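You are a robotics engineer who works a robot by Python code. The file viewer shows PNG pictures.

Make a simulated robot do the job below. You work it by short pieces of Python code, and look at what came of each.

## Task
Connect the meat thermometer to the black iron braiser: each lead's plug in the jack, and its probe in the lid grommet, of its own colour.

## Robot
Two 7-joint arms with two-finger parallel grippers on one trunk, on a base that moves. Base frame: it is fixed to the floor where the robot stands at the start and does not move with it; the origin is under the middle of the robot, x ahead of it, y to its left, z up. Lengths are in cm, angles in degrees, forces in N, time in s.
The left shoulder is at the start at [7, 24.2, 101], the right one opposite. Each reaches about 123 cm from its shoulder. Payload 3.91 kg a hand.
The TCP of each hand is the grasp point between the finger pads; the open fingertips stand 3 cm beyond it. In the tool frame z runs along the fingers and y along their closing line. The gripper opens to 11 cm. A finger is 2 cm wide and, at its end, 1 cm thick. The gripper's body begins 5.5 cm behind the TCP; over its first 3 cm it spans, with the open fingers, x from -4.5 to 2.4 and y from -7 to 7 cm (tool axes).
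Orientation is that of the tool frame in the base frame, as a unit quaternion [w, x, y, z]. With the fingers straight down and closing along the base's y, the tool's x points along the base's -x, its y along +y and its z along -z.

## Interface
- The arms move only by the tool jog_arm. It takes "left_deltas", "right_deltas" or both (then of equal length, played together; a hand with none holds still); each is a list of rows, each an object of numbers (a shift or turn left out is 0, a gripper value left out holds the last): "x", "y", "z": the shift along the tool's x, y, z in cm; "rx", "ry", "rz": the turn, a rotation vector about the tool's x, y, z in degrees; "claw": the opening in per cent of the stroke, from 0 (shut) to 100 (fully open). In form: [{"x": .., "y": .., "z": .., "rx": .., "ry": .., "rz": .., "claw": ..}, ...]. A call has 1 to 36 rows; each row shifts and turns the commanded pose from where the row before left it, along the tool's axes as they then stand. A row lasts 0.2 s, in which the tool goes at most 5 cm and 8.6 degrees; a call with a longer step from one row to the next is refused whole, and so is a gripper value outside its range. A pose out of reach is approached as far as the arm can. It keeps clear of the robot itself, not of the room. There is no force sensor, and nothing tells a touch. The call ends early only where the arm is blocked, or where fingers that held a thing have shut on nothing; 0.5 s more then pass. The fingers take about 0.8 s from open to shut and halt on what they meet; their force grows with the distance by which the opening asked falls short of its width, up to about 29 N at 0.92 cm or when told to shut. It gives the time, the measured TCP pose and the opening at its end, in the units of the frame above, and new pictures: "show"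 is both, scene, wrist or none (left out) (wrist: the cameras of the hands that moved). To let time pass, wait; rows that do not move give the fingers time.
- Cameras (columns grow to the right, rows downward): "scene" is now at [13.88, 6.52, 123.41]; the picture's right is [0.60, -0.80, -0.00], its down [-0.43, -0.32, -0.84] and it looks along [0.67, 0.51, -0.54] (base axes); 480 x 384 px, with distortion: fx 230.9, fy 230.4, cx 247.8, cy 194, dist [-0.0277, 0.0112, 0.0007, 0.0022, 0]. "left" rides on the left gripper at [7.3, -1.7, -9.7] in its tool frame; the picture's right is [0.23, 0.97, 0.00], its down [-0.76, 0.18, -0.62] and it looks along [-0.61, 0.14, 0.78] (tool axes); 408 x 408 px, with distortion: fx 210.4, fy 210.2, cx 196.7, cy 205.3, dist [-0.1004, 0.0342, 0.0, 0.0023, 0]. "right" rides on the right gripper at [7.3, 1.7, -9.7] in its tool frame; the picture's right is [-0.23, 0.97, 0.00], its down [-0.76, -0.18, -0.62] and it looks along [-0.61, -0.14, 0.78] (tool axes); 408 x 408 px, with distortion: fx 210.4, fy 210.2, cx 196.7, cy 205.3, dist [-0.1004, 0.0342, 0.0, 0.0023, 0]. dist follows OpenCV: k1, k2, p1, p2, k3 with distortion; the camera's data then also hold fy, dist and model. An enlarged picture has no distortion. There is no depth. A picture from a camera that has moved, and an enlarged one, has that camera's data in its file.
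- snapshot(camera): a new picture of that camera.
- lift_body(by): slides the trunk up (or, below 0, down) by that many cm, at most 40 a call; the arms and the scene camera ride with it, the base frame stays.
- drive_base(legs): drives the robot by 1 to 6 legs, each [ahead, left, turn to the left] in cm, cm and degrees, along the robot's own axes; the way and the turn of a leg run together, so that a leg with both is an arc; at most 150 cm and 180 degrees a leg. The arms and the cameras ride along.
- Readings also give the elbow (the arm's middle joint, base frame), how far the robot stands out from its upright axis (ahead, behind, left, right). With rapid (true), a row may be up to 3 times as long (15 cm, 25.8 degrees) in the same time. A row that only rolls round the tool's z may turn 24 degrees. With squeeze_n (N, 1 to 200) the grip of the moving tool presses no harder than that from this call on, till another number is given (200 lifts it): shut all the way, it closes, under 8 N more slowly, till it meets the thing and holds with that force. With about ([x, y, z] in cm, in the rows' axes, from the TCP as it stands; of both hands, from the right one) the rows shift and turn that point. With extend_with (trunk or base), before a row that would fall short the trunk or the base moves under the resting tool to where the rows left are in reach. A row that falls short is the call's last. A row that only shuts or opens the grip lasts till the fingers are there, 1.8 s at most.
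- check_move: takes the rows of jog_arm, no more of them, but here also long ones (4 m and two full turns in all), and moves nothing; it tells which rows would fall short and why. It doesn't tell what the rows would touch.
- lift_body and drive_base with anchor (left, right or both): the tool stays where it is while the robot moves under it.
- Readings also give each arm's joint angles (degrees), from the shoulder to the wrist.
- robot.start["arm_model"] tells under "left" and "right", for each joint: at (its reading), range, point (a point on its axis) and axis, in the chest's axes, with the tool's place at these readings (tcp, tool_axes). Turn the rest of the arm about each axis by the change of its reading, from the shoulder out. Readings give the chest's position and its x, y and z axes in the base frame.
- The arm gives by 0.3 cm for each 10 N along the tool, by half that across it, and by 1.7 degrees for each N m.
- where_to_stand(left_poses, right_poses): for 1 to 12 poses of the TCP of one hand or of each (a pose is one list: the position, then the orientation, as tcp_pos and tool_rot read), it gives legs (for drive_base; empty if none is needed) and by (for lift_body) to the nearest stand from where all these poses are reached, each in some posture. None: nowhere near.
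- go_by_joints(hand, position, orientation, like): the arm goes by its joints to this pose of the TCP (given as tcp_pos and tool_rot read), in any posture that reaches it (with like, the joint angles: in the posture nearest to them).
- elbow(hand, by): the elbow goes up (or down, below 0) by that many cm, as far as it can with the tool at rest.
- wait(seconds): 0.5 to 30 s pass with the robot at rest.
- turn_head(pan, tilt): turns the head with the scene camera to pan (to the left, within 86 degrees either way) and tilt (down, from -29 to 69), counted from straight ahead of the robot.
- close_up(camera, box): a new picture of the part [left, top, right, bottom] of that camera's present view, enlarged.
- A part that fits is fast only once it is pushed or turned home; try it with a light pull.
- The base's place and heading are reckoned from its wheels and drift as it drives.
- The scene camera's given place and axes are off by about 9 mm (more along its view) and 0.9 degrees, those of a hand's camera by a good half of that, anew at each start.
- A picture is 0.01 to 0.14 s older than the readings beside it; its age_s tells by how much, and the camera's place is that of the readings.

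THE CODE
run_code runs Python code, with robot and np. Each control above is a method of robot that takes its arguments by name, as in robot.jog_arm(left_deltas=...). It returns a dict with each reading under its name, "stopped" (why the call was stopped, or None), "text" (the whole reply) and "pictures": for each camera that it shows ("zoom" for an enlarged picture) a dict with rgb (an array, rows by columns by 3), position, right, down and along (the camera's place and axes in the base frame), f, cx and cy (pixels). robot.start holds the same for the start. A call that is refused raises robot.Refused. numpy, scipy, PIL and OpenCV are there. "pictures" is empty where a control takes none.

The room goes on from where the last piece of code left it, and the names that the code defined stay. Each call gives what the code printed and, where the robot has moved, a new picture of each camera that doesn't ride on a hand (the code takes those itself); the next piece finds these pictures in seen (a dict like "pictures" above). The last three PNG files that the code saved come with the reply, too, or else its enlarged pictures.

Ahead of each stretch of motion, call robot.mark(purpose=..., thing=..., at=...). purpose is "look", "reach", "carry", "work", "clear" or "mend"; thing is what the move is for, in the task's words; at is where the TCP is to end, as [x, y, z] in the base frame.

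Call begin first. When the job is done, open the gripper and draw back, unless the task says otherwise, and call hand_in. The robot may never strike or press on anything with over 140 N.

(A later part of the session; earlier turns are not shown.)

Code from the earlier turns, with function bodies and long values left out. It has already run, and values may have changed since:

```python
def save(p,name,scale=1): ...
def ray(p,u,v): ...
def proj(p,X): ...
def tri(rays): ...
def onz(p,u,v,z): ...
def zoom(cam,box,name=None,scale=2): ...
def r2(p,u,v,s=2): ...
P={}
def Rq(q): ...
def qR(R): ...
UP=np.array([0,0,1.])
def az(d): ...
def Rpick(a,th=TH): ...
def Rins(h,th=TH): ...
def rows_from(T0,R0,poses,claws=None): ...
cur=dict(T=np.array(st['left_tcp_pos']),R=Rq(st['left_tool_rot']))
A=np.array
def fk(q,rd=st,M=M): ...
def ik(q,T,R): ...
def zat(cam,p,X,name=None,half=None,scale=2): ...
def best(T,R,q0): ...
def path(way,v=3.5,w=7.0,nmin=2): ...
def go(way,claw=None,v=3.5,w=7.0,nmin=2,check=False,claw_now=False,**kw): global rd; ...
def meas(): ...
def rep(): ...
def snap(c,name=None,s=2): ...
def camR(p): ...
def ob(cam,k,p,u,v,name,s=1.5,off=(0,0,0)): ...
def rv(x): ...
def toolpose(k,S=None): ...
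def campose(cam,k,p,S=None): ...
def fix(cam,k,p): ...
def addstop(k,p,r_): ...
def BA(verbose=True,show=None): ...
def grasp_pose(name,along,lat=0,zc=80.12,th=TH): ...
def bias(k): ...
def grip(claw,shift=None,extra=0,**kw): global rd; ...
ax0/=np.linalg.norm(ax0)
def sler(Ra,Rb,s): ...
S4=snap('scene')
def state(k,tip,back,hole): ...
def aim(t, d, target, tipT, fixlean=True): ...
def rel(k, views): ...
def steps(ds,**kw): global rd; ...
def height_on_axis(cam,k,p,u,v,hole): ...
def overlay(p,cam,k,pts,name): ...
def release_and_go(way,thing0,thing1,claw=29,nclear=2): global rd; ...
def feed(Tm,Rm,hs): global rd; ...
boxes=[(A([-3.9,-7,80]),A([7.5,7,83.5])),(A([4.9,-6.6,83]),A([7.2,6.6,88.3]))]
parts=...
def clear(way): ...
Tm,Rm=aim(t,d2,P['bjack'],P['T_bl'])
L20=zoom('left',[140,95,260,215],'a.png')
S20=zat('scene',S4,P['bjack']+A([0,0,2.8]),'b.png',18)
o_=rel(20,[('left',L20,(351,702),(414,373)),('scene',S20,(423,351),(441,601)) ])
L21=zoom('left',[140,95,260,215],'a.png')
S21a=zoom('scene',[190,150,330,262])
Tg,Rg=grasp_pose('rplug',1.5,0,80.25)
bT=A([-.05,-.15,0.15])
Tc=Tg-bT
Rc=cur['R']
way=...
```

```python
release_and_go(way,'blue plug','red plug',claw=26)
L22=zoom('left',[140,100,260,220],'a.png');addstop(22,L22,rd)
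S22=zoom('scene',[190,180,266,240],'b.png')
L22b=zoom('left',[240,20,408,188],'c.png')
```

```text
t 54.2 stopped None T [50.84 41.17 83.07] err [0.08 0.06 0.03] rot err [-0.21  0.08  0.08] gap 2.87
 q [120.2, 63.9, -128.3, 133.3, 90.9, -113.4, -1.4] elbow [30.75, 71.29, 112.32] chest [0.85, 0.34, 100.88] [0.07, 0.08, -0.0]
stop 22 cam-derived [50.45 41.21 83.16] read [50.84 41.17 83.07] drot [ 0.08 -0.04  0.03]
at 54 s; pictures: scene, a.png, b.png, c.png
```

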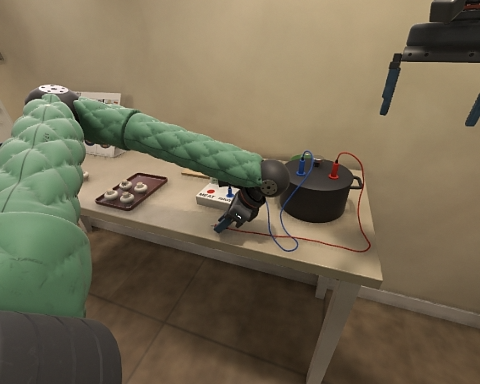

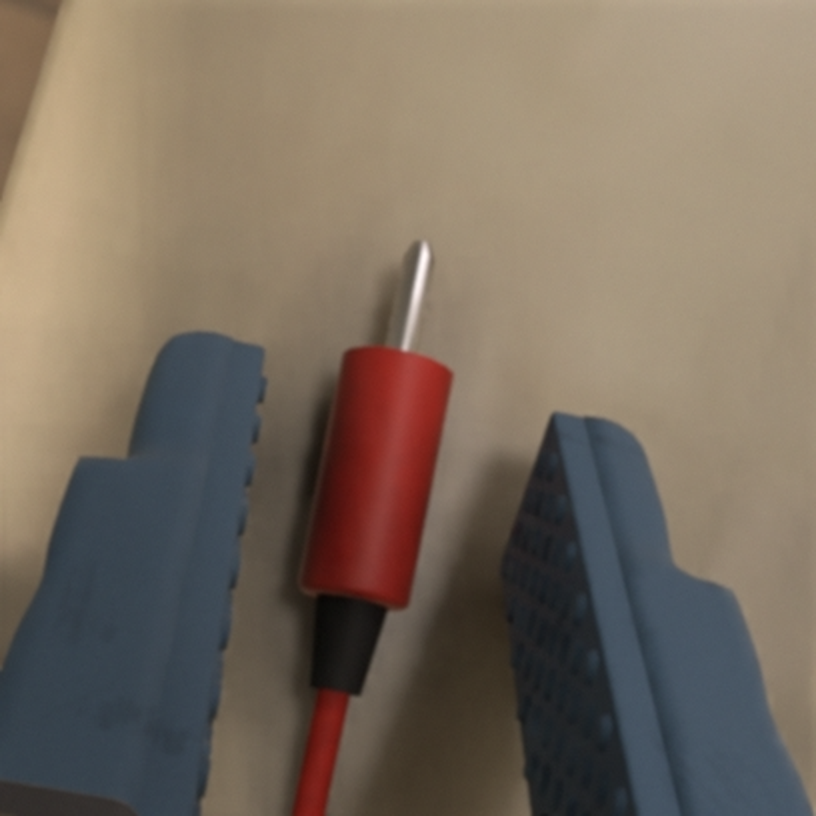

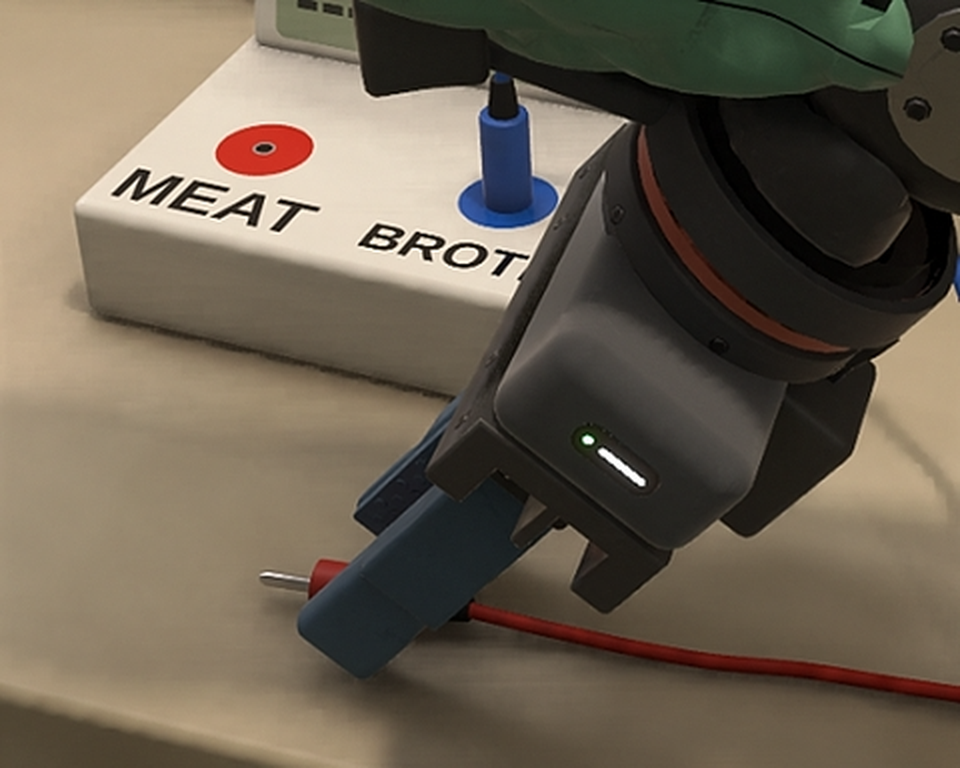

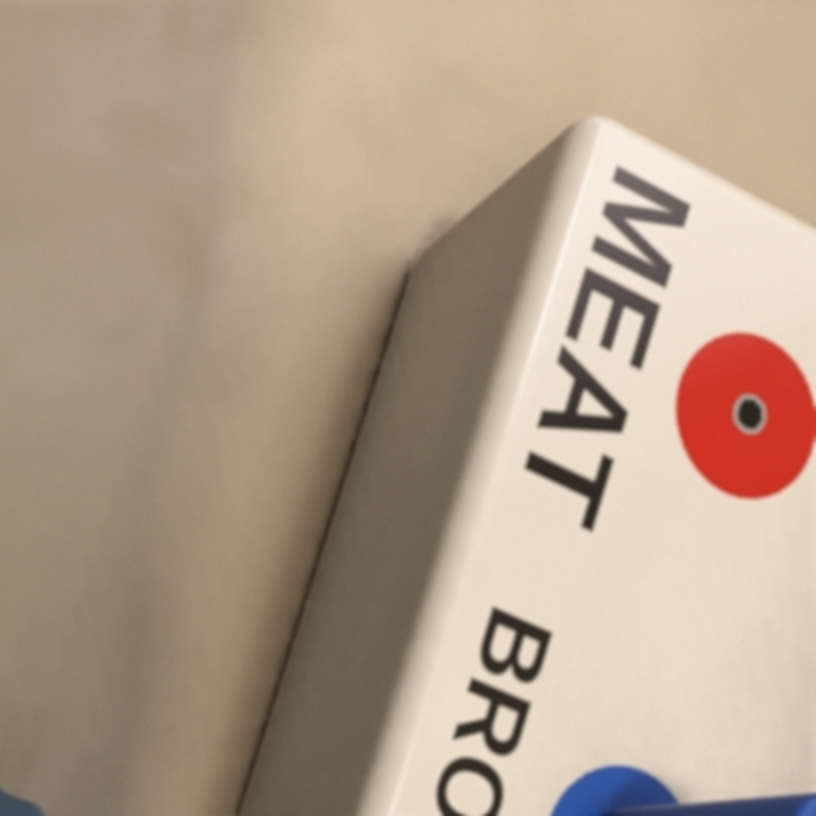

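```python
for n,u,v in (('rplug_tip',423,239),('rplug_boot',336,690)): ob('left',22,L22,u,v,n,2.5)
ob('scene',22,S22,259,576,'rplug_tip',2);ob('scene',22,S22,264,149,'rjack',1.5);ob('left',22,L22b,750,414,'rjack',2.5)
BA(show=['rplu','rjack'])
T,R=toolpose(22);c=T+R@A([-1,0,3]);print('corner',c);print(R.T@(P['rplug_tip']-T),R.T@(P['rplug_boot']-T))
Tg,Rg=grasp_pose('rplug',1.45,0,80.0);sh=Tg+Rg@A([-1,0,3])-c;print(sh)
assert np.linalg.norm(sh)<.6
grip(0,shift=sh)
L23=zoom('left',[140,100,260,220],'a.png');addstop(23,L23,rd)
S23=zoom('scene',[190,180,266,240],'b.png')
T,R=toolpose(23);print('corner',T+R@A([-1,0,3]));print(R.T@(P['rplug_tip']-T),R.T@(P['rplug_boot']-T))
```

```text
('p', 'rjack') [58.96 54.51 83.52] +- [0.05 0.05 0.04]
('p', 'rplug_boot') [50.83 40.65 80.52] +- [0.05 0.04 0.05]
('p', 'rplug_tip') [48.82 45.26 80.52] +- [0.05 0.04 0.05]
cost 88.7 n 222
corner [50.21 42.26 80.17]
[ 1.76 -0.06  4.85] [-2.09 -0.09  1.62]
[ 0.03 -0.28 -0.17]
t 54.8 stopped None T [50.87 40.91 82.92] err [0.08 0.08 0.05] rot err [-0.21  0.08  0.08] gap 1.09
 q [119.9, 63.4, -128.1, 133.1, 91.0, -113.2, -1.1] elbow [31.44, 71.3, 112.53] chest [0.86, 0.32, 100.88] [0.07, 0.08, -0.0]
stop 23 cam-derived [50.8  40.72 83.  ] read [50.87 40.91 82.92] drot [ 0.07 -0.06  0.06]
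corner [50.36 41.86 80.02]
[ 2.18 -0.04  5.01] [-1.67 -0.06  1.78]
at 55 s; pictures: scene, a.png, b.png
```

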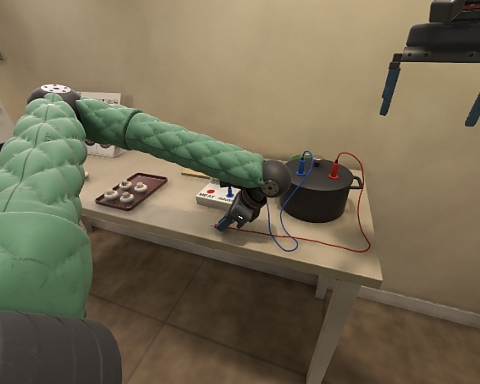

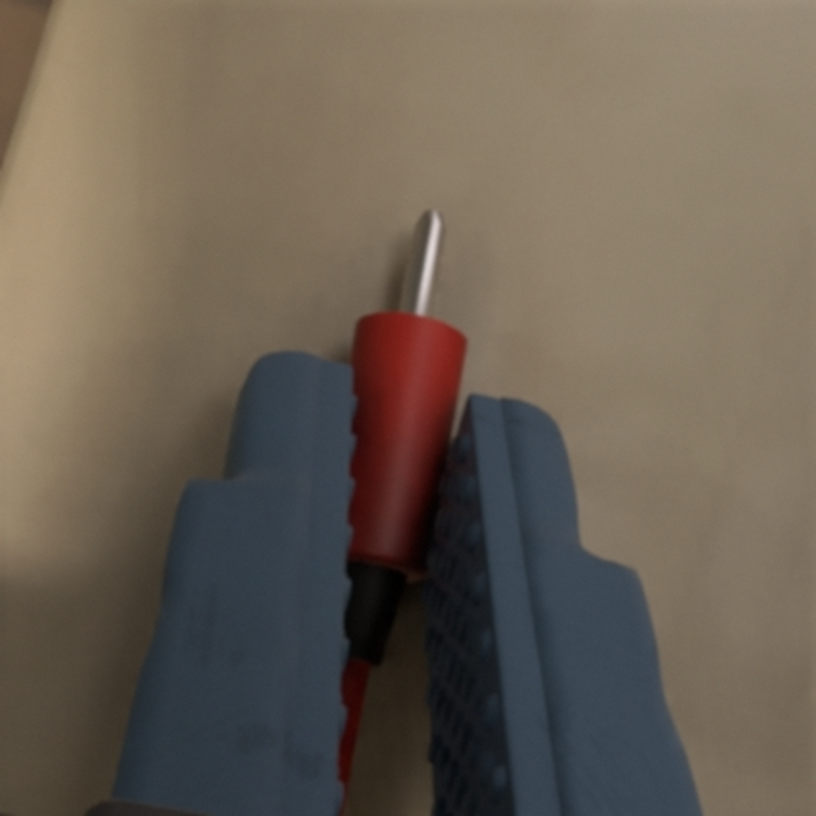

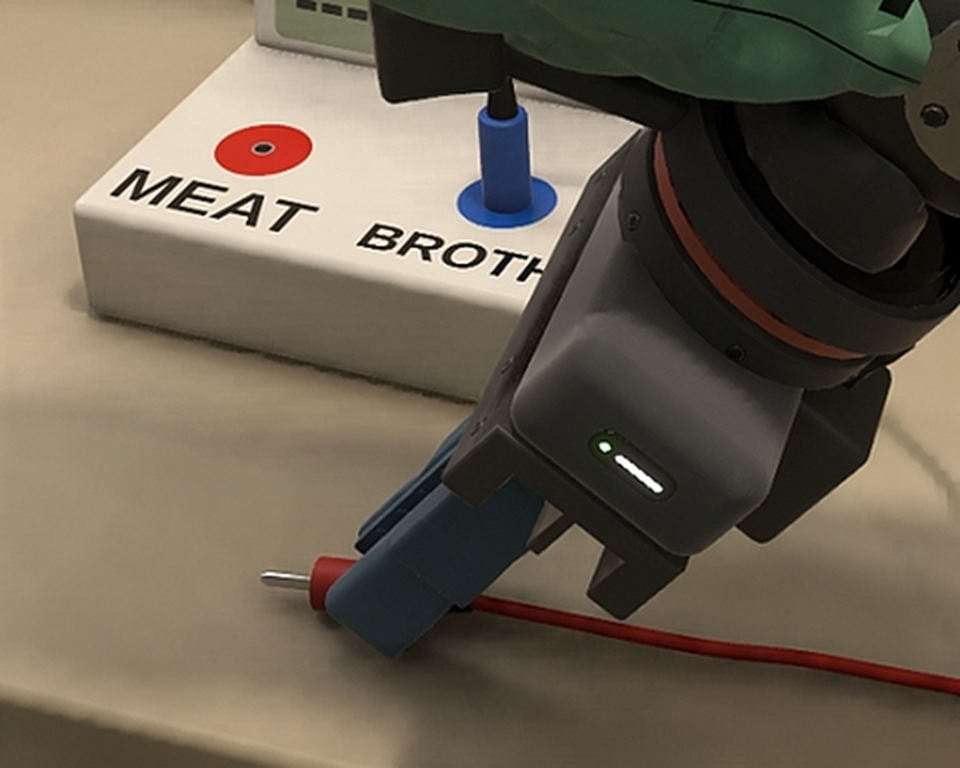

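```python
P['T_rl']=P['T_bl']+0.08*ax0;P['T_rlb']=P['T_blb']+0.08*ax0
Ri=Rins(-38,39.);Th=P['rjack']+0.85*UP-Ri@P['T_rl']+A([-.05,.1,-.1]);print(Th)
way=[(A([51.0,44,87.5]),sler(cur['R'],Ri,.25)),(A([55,53.5,90.8]),sler(cur['R'],Ri,.85)),(Th,Ri)]
parts['tip']=[P['T_rl']]+[(x,y,3) for x in (-1,1) for y in (-1.6,1.6)]
clear(way)
go(way+[(Th-3*UP,Ri)],check=True)
```

```text
[57.05 56.05 88.95]
body [2.2 1.9 1.8 1.7 2.6 3.6 4.7 5.6 6.5 7.4 8.3 9.1 9.5 9.1 8.3 7.7]
cam [11.4 12.2 13.2 14.  14.4 14.9 15.5 16.1 15.9 15.3 14.6 13.9 13.1 12.
 10.9 10.4]
tip [6.  5.7 5.3 5.  4.6 4.3 4.1 4.  4.  3.2 2.5 2.1 2.2 1.8 1.1 0.8]
17 every row is in reach
at 55 s; pictures: scene
```

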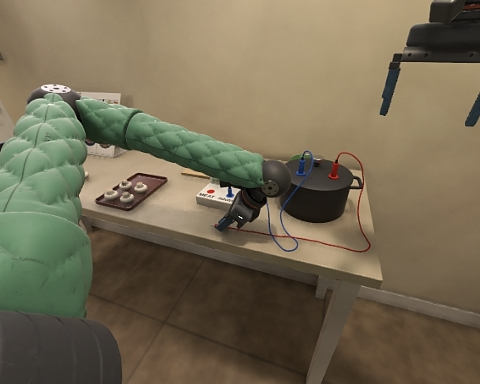

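```python
robot.mark(purpose='carry',thing='red plug',at=Th.tolist())
go(way)
L24=zoom('left',[140,95,260,215],'a.png');addstop(24,L24,rd)
S24=zat('scene',S4,P['rjack']+A([0,0,2.8]),'b.png',18)
L24b=zoom('left',[175,90,243,158],'c.png')
```

```text
t 58.4 stopped None T [57.11 56.02 89.13] err [ 0.06 -0.03  0.18] rot err [0.09 0.01 0.16] gap 1.06
 q [133.8, 109.2, -123.1, 124.2, 101.9, -56.6, -23.1] elbow [-2.34, 76.25, 89.29] chest [0.69, 0.39, 101.09] [0.07, 0.08, -0.0]
stop 24 cam-derived [56.97 56.02 89.05] read [57.11 56.02 89.13] drot [-0.02 -0.04 -0.13]
at 58 s; pictures: scene, a.png, b.png, c.png
```

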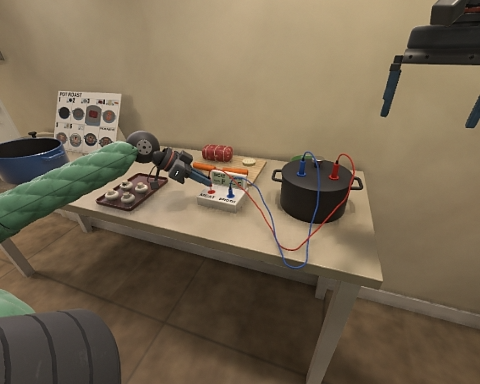

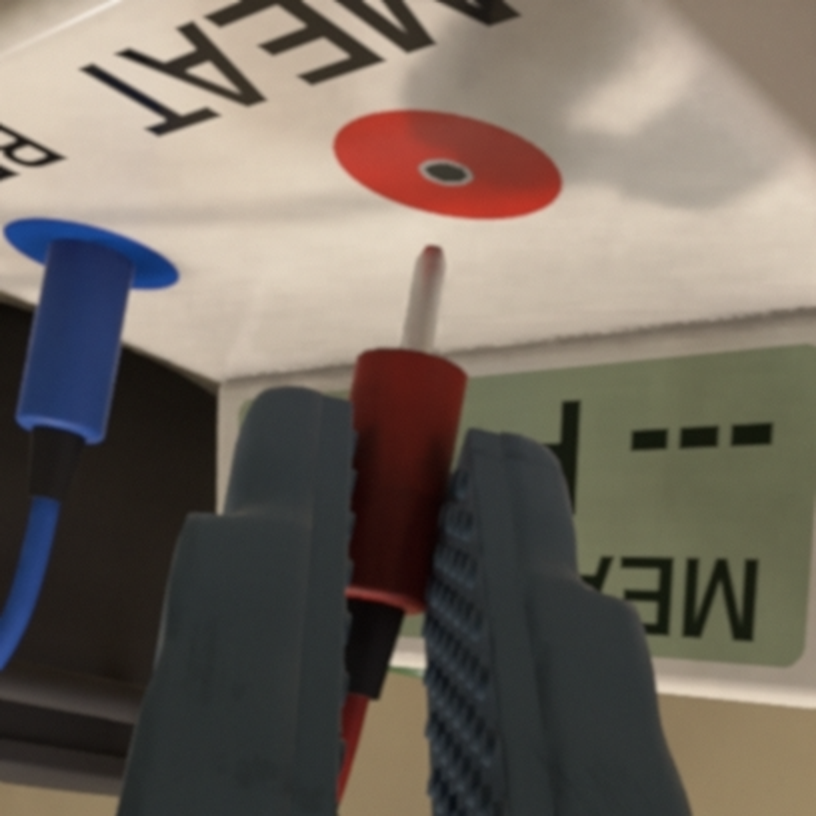

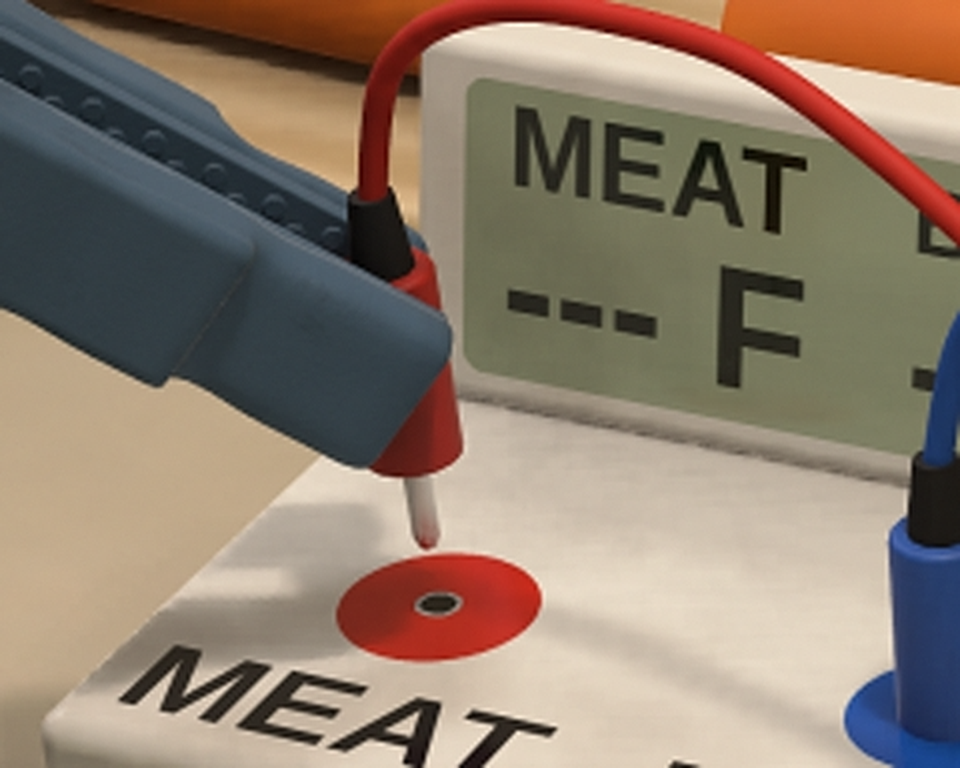

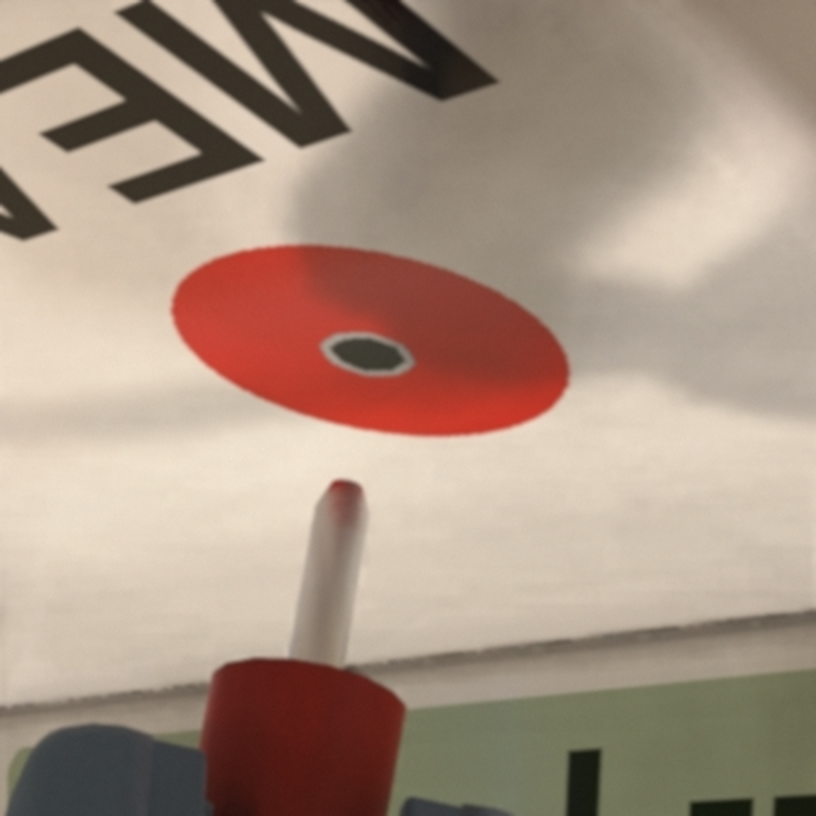

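```python
ob('left',24,L24b,367,354.5,'rjack');ob('left',24,L24b,346,483,'T_rl',2);ob('left',24,L24,356,695,'T_rlb',2.5)
ob('scene',24,S24,438.5,604,'rjack',2);ob('scene',24,S24,427,545,'T_rl',2.5);ob('scene',24,S24,372,197,'T_rlb',2.5)
BA(show=['T_rl','jack'])
t,d=state(24,'T_rl','T_rlb','rjack')
off=rel(24,[('left',L24b,(346,483),(367,354.5)),('scene',S24,(427,545),(438.5,604))])
z=zoom('scene',[190,140,380,290],'a.png')
```

```text
('p', 'T_rl') [ 2.11 -0.01  4.8 ] +- [0.04 0.04 0.07]
('p', 'T_rlb') [-1.59 -0.01  1.55] +- [0.05 0.05 0.06]
('p', 'bjack') [60.74 47.74 83.54] +- [0.05 0.04 0.04]
('p', 'rjack') [58.96 54.51 83.54] +- [0.05 0.04 0.04]
cost 90.4 n 234
tip [58.91 54.55 84.39] tip-hole [-0.05  0.04  0.85] len 4.920987692309438 lean deg [ 1.77 -1.35]
tip-hole [-0.04  0.05  0.85] hole [58.95 54.51 83.54] [0.01, 0.01] [0.0, 0.0]
at 58 s; pictures: a.png
```

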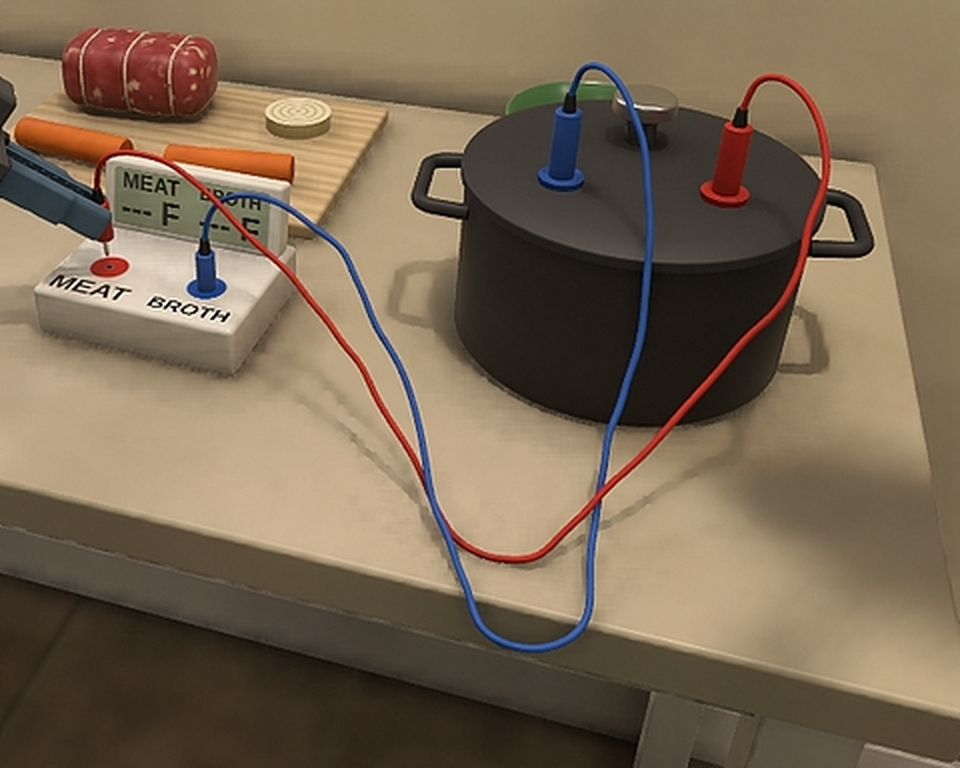

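```python
Tm,Rm=aim(t,d,P['rjack'],P['T_rl'])
robot.mark(purpose='work',thing='red plug',at=(Tm-1.4*UP).tolist())
feed(Tm,Rm,[.65,.4,.15,-.1,-.35,-.6])
L25=zoom('left',[140,95,260,215],'a.png');addstop(25,L25,rd)
S25=zat('scene',S4,P['rjack']+A([0,0,2.8]),'b.png',18)
```

```text
t 59.9 stopped None T [57.28 55.91 87.75] err [0.04 0.01 0.16] rot err [-0.18 -0.18  0.11] gap 1.06
 q [132.4, 108.4, -123.5, 124.1, 100.8, -56.5, -22.6] elbow [-2.09, 76.45, 90.27] chest [0.66, 0.37, 101.09] [0.07, 0.08, -0.0]
stop 25 cam-derived [57.14 56.01 87.85] read [57.28 55.91 87.75] drot [-0.05  0.04 -0.14]
at 60 s; pictures: scene, a.png, b.png
```

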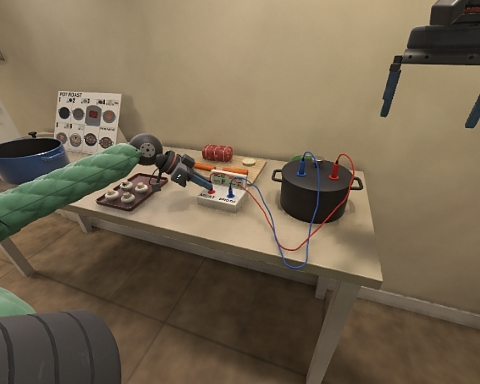

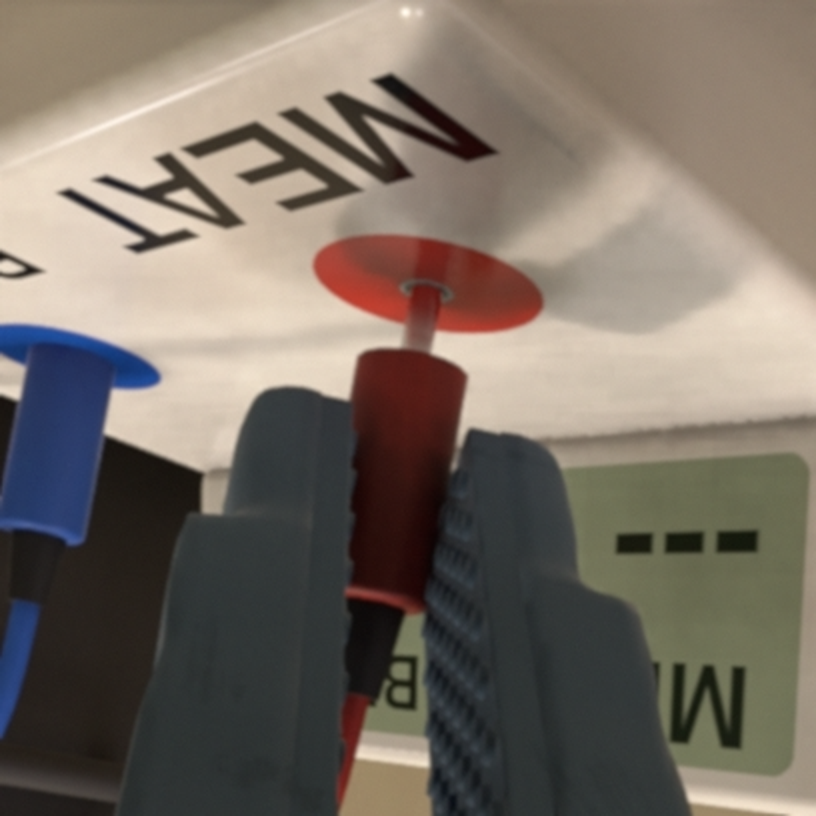

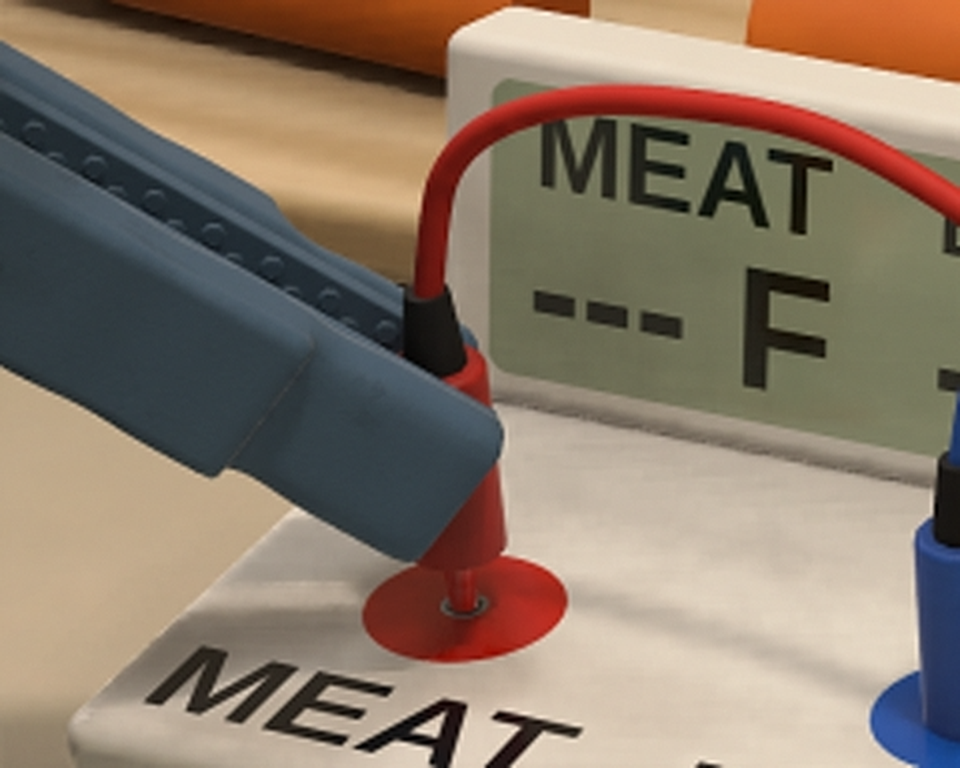

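```python
feed(Tm,Rm,[-.9,-1.25,-1.55,-1.8,-1.97])
L26=zoom('left',[140,95,260,215],'a.png');addstop(26,L26,rd)
S26=zat('scene',S4,P['rjack']+A([0,0,2.8]),'b.png',18)
```

```text
t 61.1 stopped None T [57.32 55.91 86.94] err [0.08 0.01 0.72] rot err [-0.35 -0.67 -0.14] gap 1.06
 q [132.8, 108.9, -124.9, 124.0, 100.5, -55.5, -23.5] elbow [-2.34, 76.48, 89.73] chest [0.54, 0.25, 101.0] [0.07, 0.08, -0.0]
stop 26 cam-derived [57.12 56.05 86.8 ] read [57.32 55.91 86.94] drot [-0.06  0.01  0.1 ]
at 61 s; pictures: scene, a.png, b.png
```

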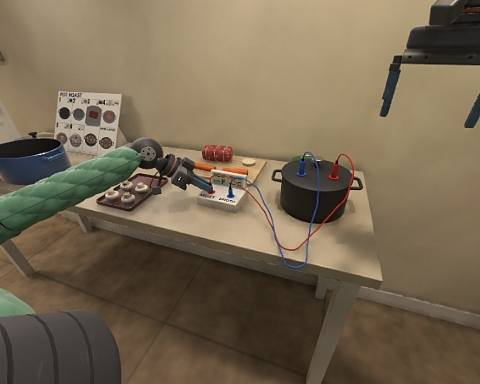

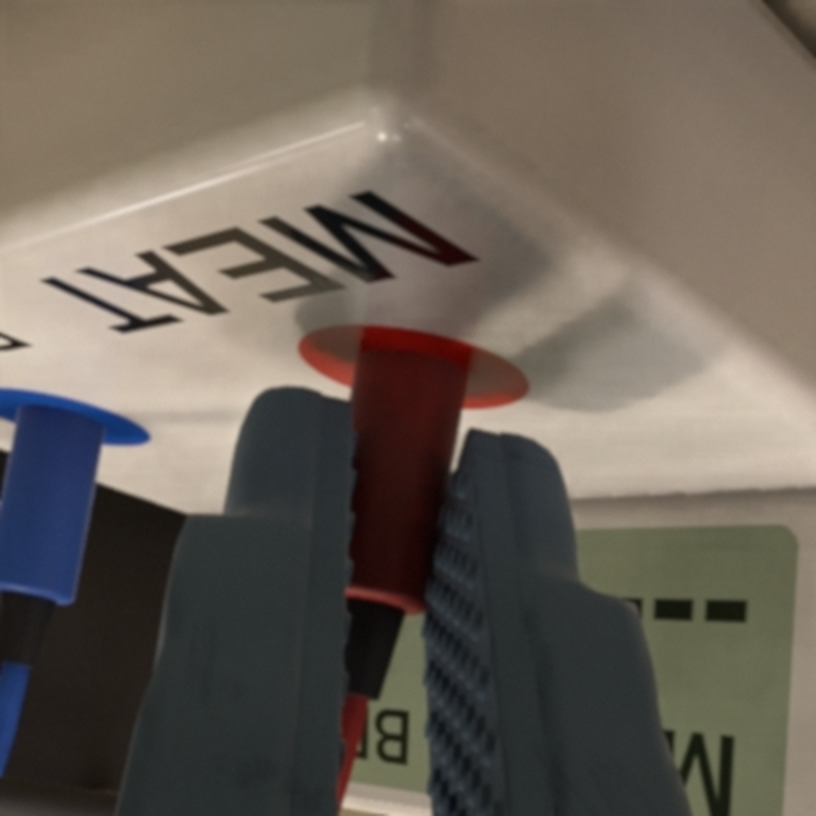

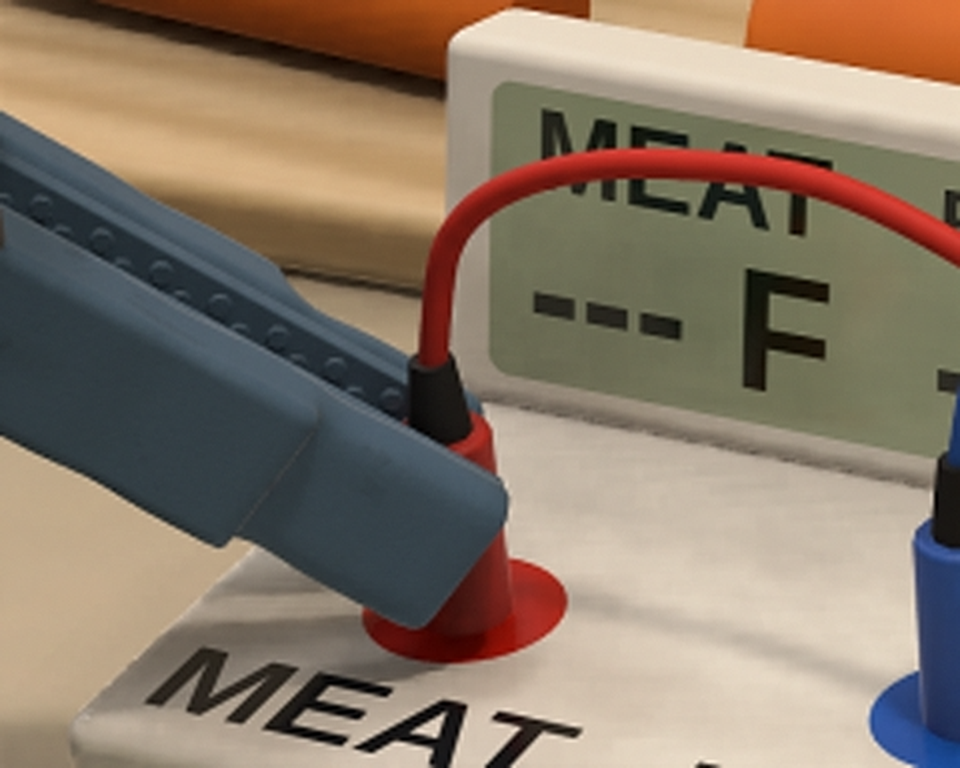

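```python
o_=rel(26,[('left',L26,(356,695),(414,367)),('scene',S26,(431,362),(465,607)) ])
robot.mark(purpose='work',thing='red plug',at=(Tm-1.22*UP).tolist())
if o_[2]<3.65:
    feed(Tm,Rm,[-1.65,-1.38,-1.22])
L27=zoom('left',[140,95,260,215],'a.png')
S27=zat('scene',S4,P['rjack']+A([0,0,2.8]),'b.png',18)
```

```text
tip-hole [-0.09  0.03  3.58] hole [59.03 54.57 83.47] [0.02, 0.02] [0.0, 0.0]
t 61.9 stopped None T [57.27 55.85 86.93] err [ 0.03 -0.05 -0.04] rot err [-0.18  0.14  0.1 ] gap 1.06
 q [132.5, 108.5, -124.3, 124.1, 100.4, -56.3, -22.8] elbow [-2.18, 76.48, 89.92] chest [0.64, 0.29, 101.01] [0.07, 0.08, -0.0]
at 62 s; pictures: scene, a.png, b.png
```

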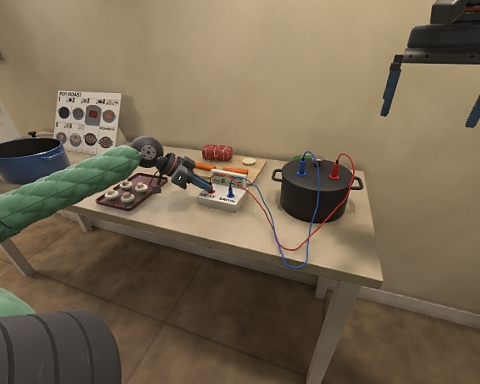

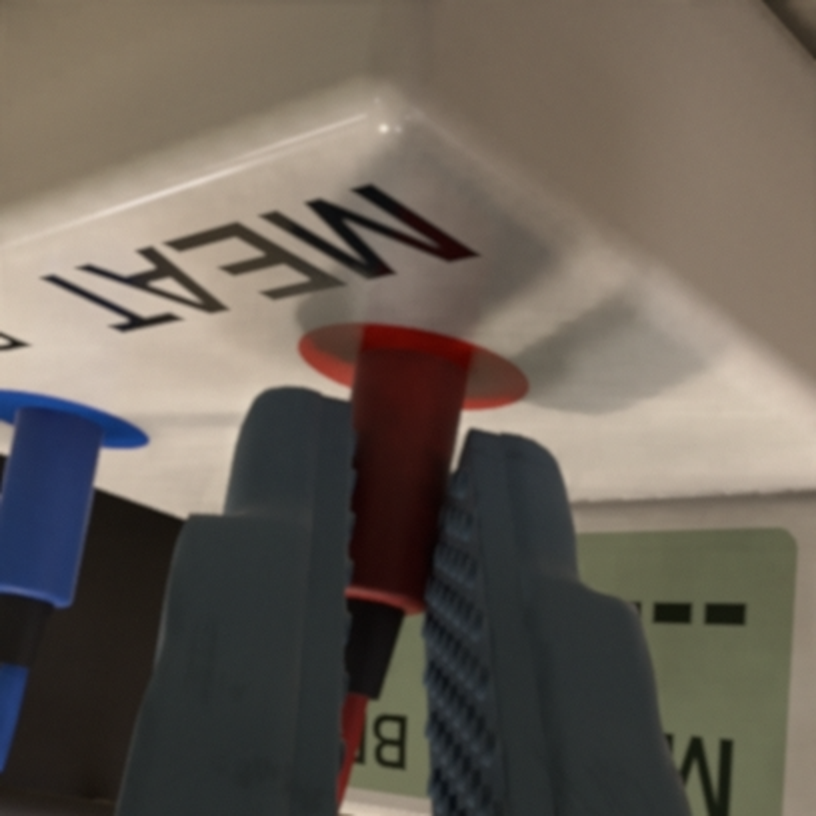

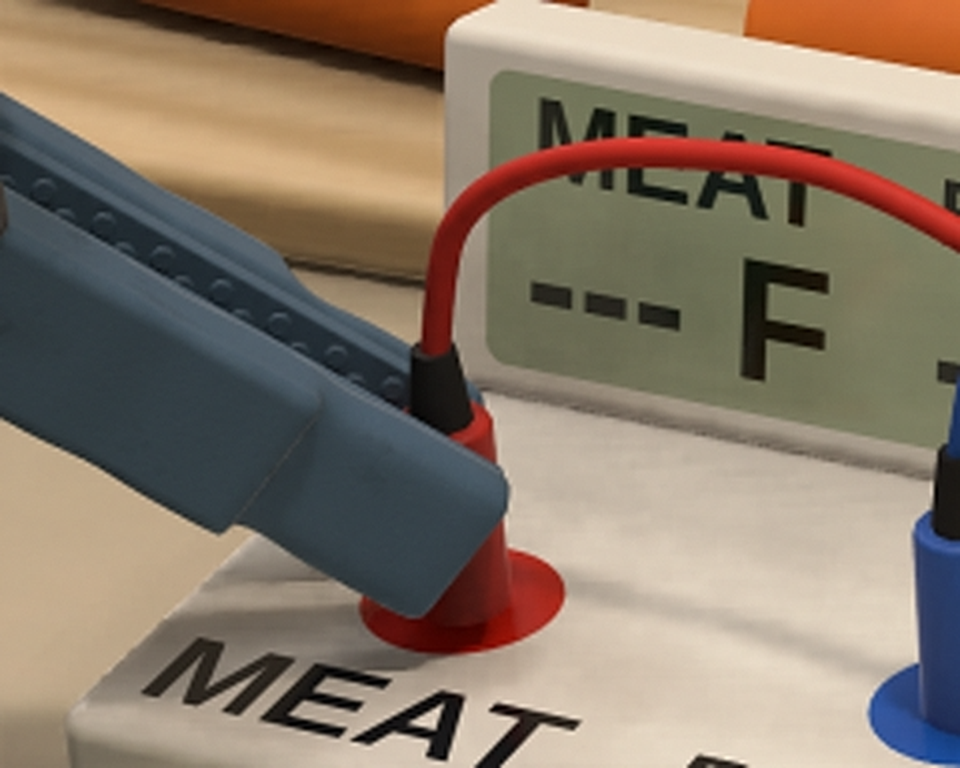

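```python
Rc=cur['R'];way=[(cur['T']-5*Rc[:,2],Rc),(cur['T']-10*Rc[:,2]+9*UP,Rc)]
ps=path(way);cl=[None]*len(ps);cl[2]=100
rows=[dict(claw=30)]+rows_from(cur['T'],cur['R'],ps,cl)
print(robot.check_move(left_deltas=rows)['text'])
robot.mark(purpose='clear',thing='red plug',at=ps[-1][0].tolist())
rd=robot.jog_arm(left_deltas=rows);cur['T']=ps[-1][0];rep()
zoom('scene',[190,165,255,217],'a.png')
zat('scene',S4,(P['rgrom']+P['bgrom'])/2+A([0,0,2.5]),'b.png',30)
z=zoom('scene',[80,110,390,300],'c.png')
```

```text
every row is in reach
t 64.7 stopped None T [ 51.39  60.61 102.72] err [0.07 0.08 0.16] rot err [-0.12  0.18 -0.29] gap 10.97
 q [137.7, 109.8, -106.9, 121.8, 109.9, -76.2, -20.1] elbow [-2.25, 76.21, 89.12] chest [0.57, 0.44, 100.93] [0.07, 0.08, -0.0]
at 65 s; pictures: scene, a.png, b.png, c.png
```

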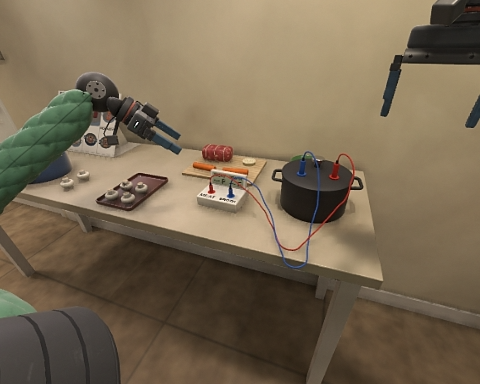

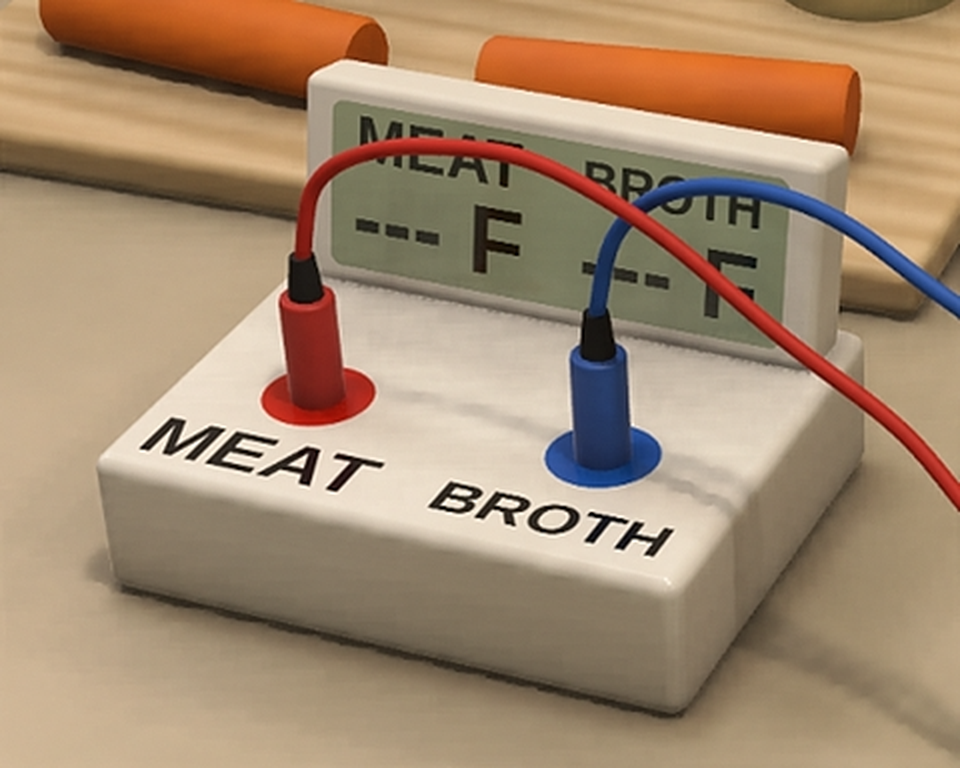

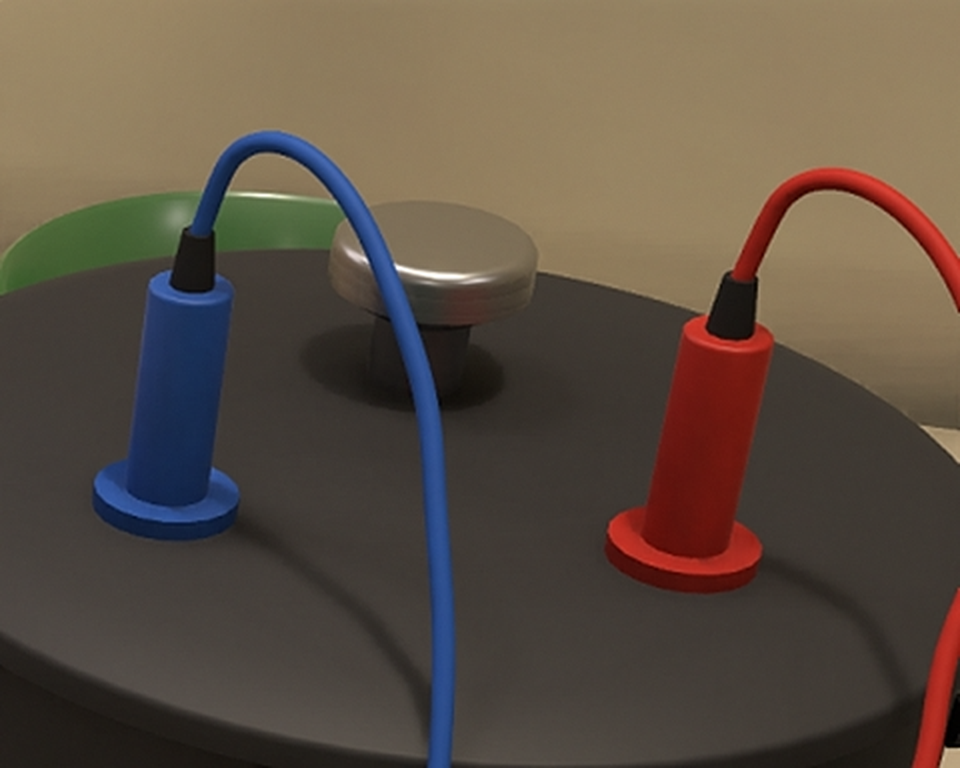

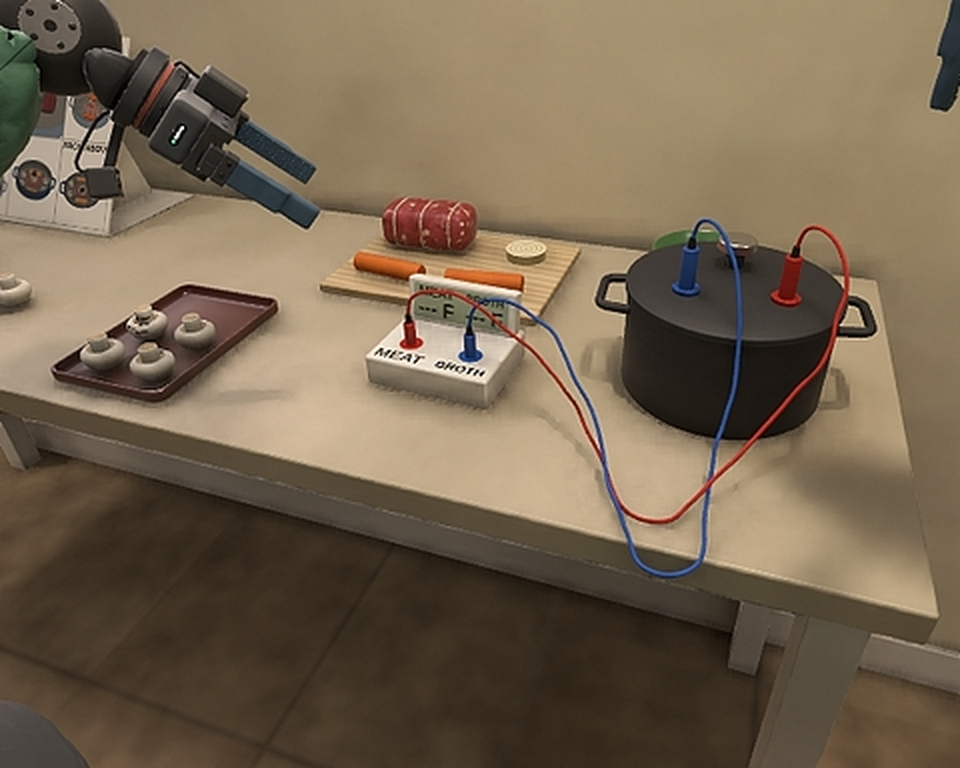

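Request:
hand_in()

```text
Handed in.
```

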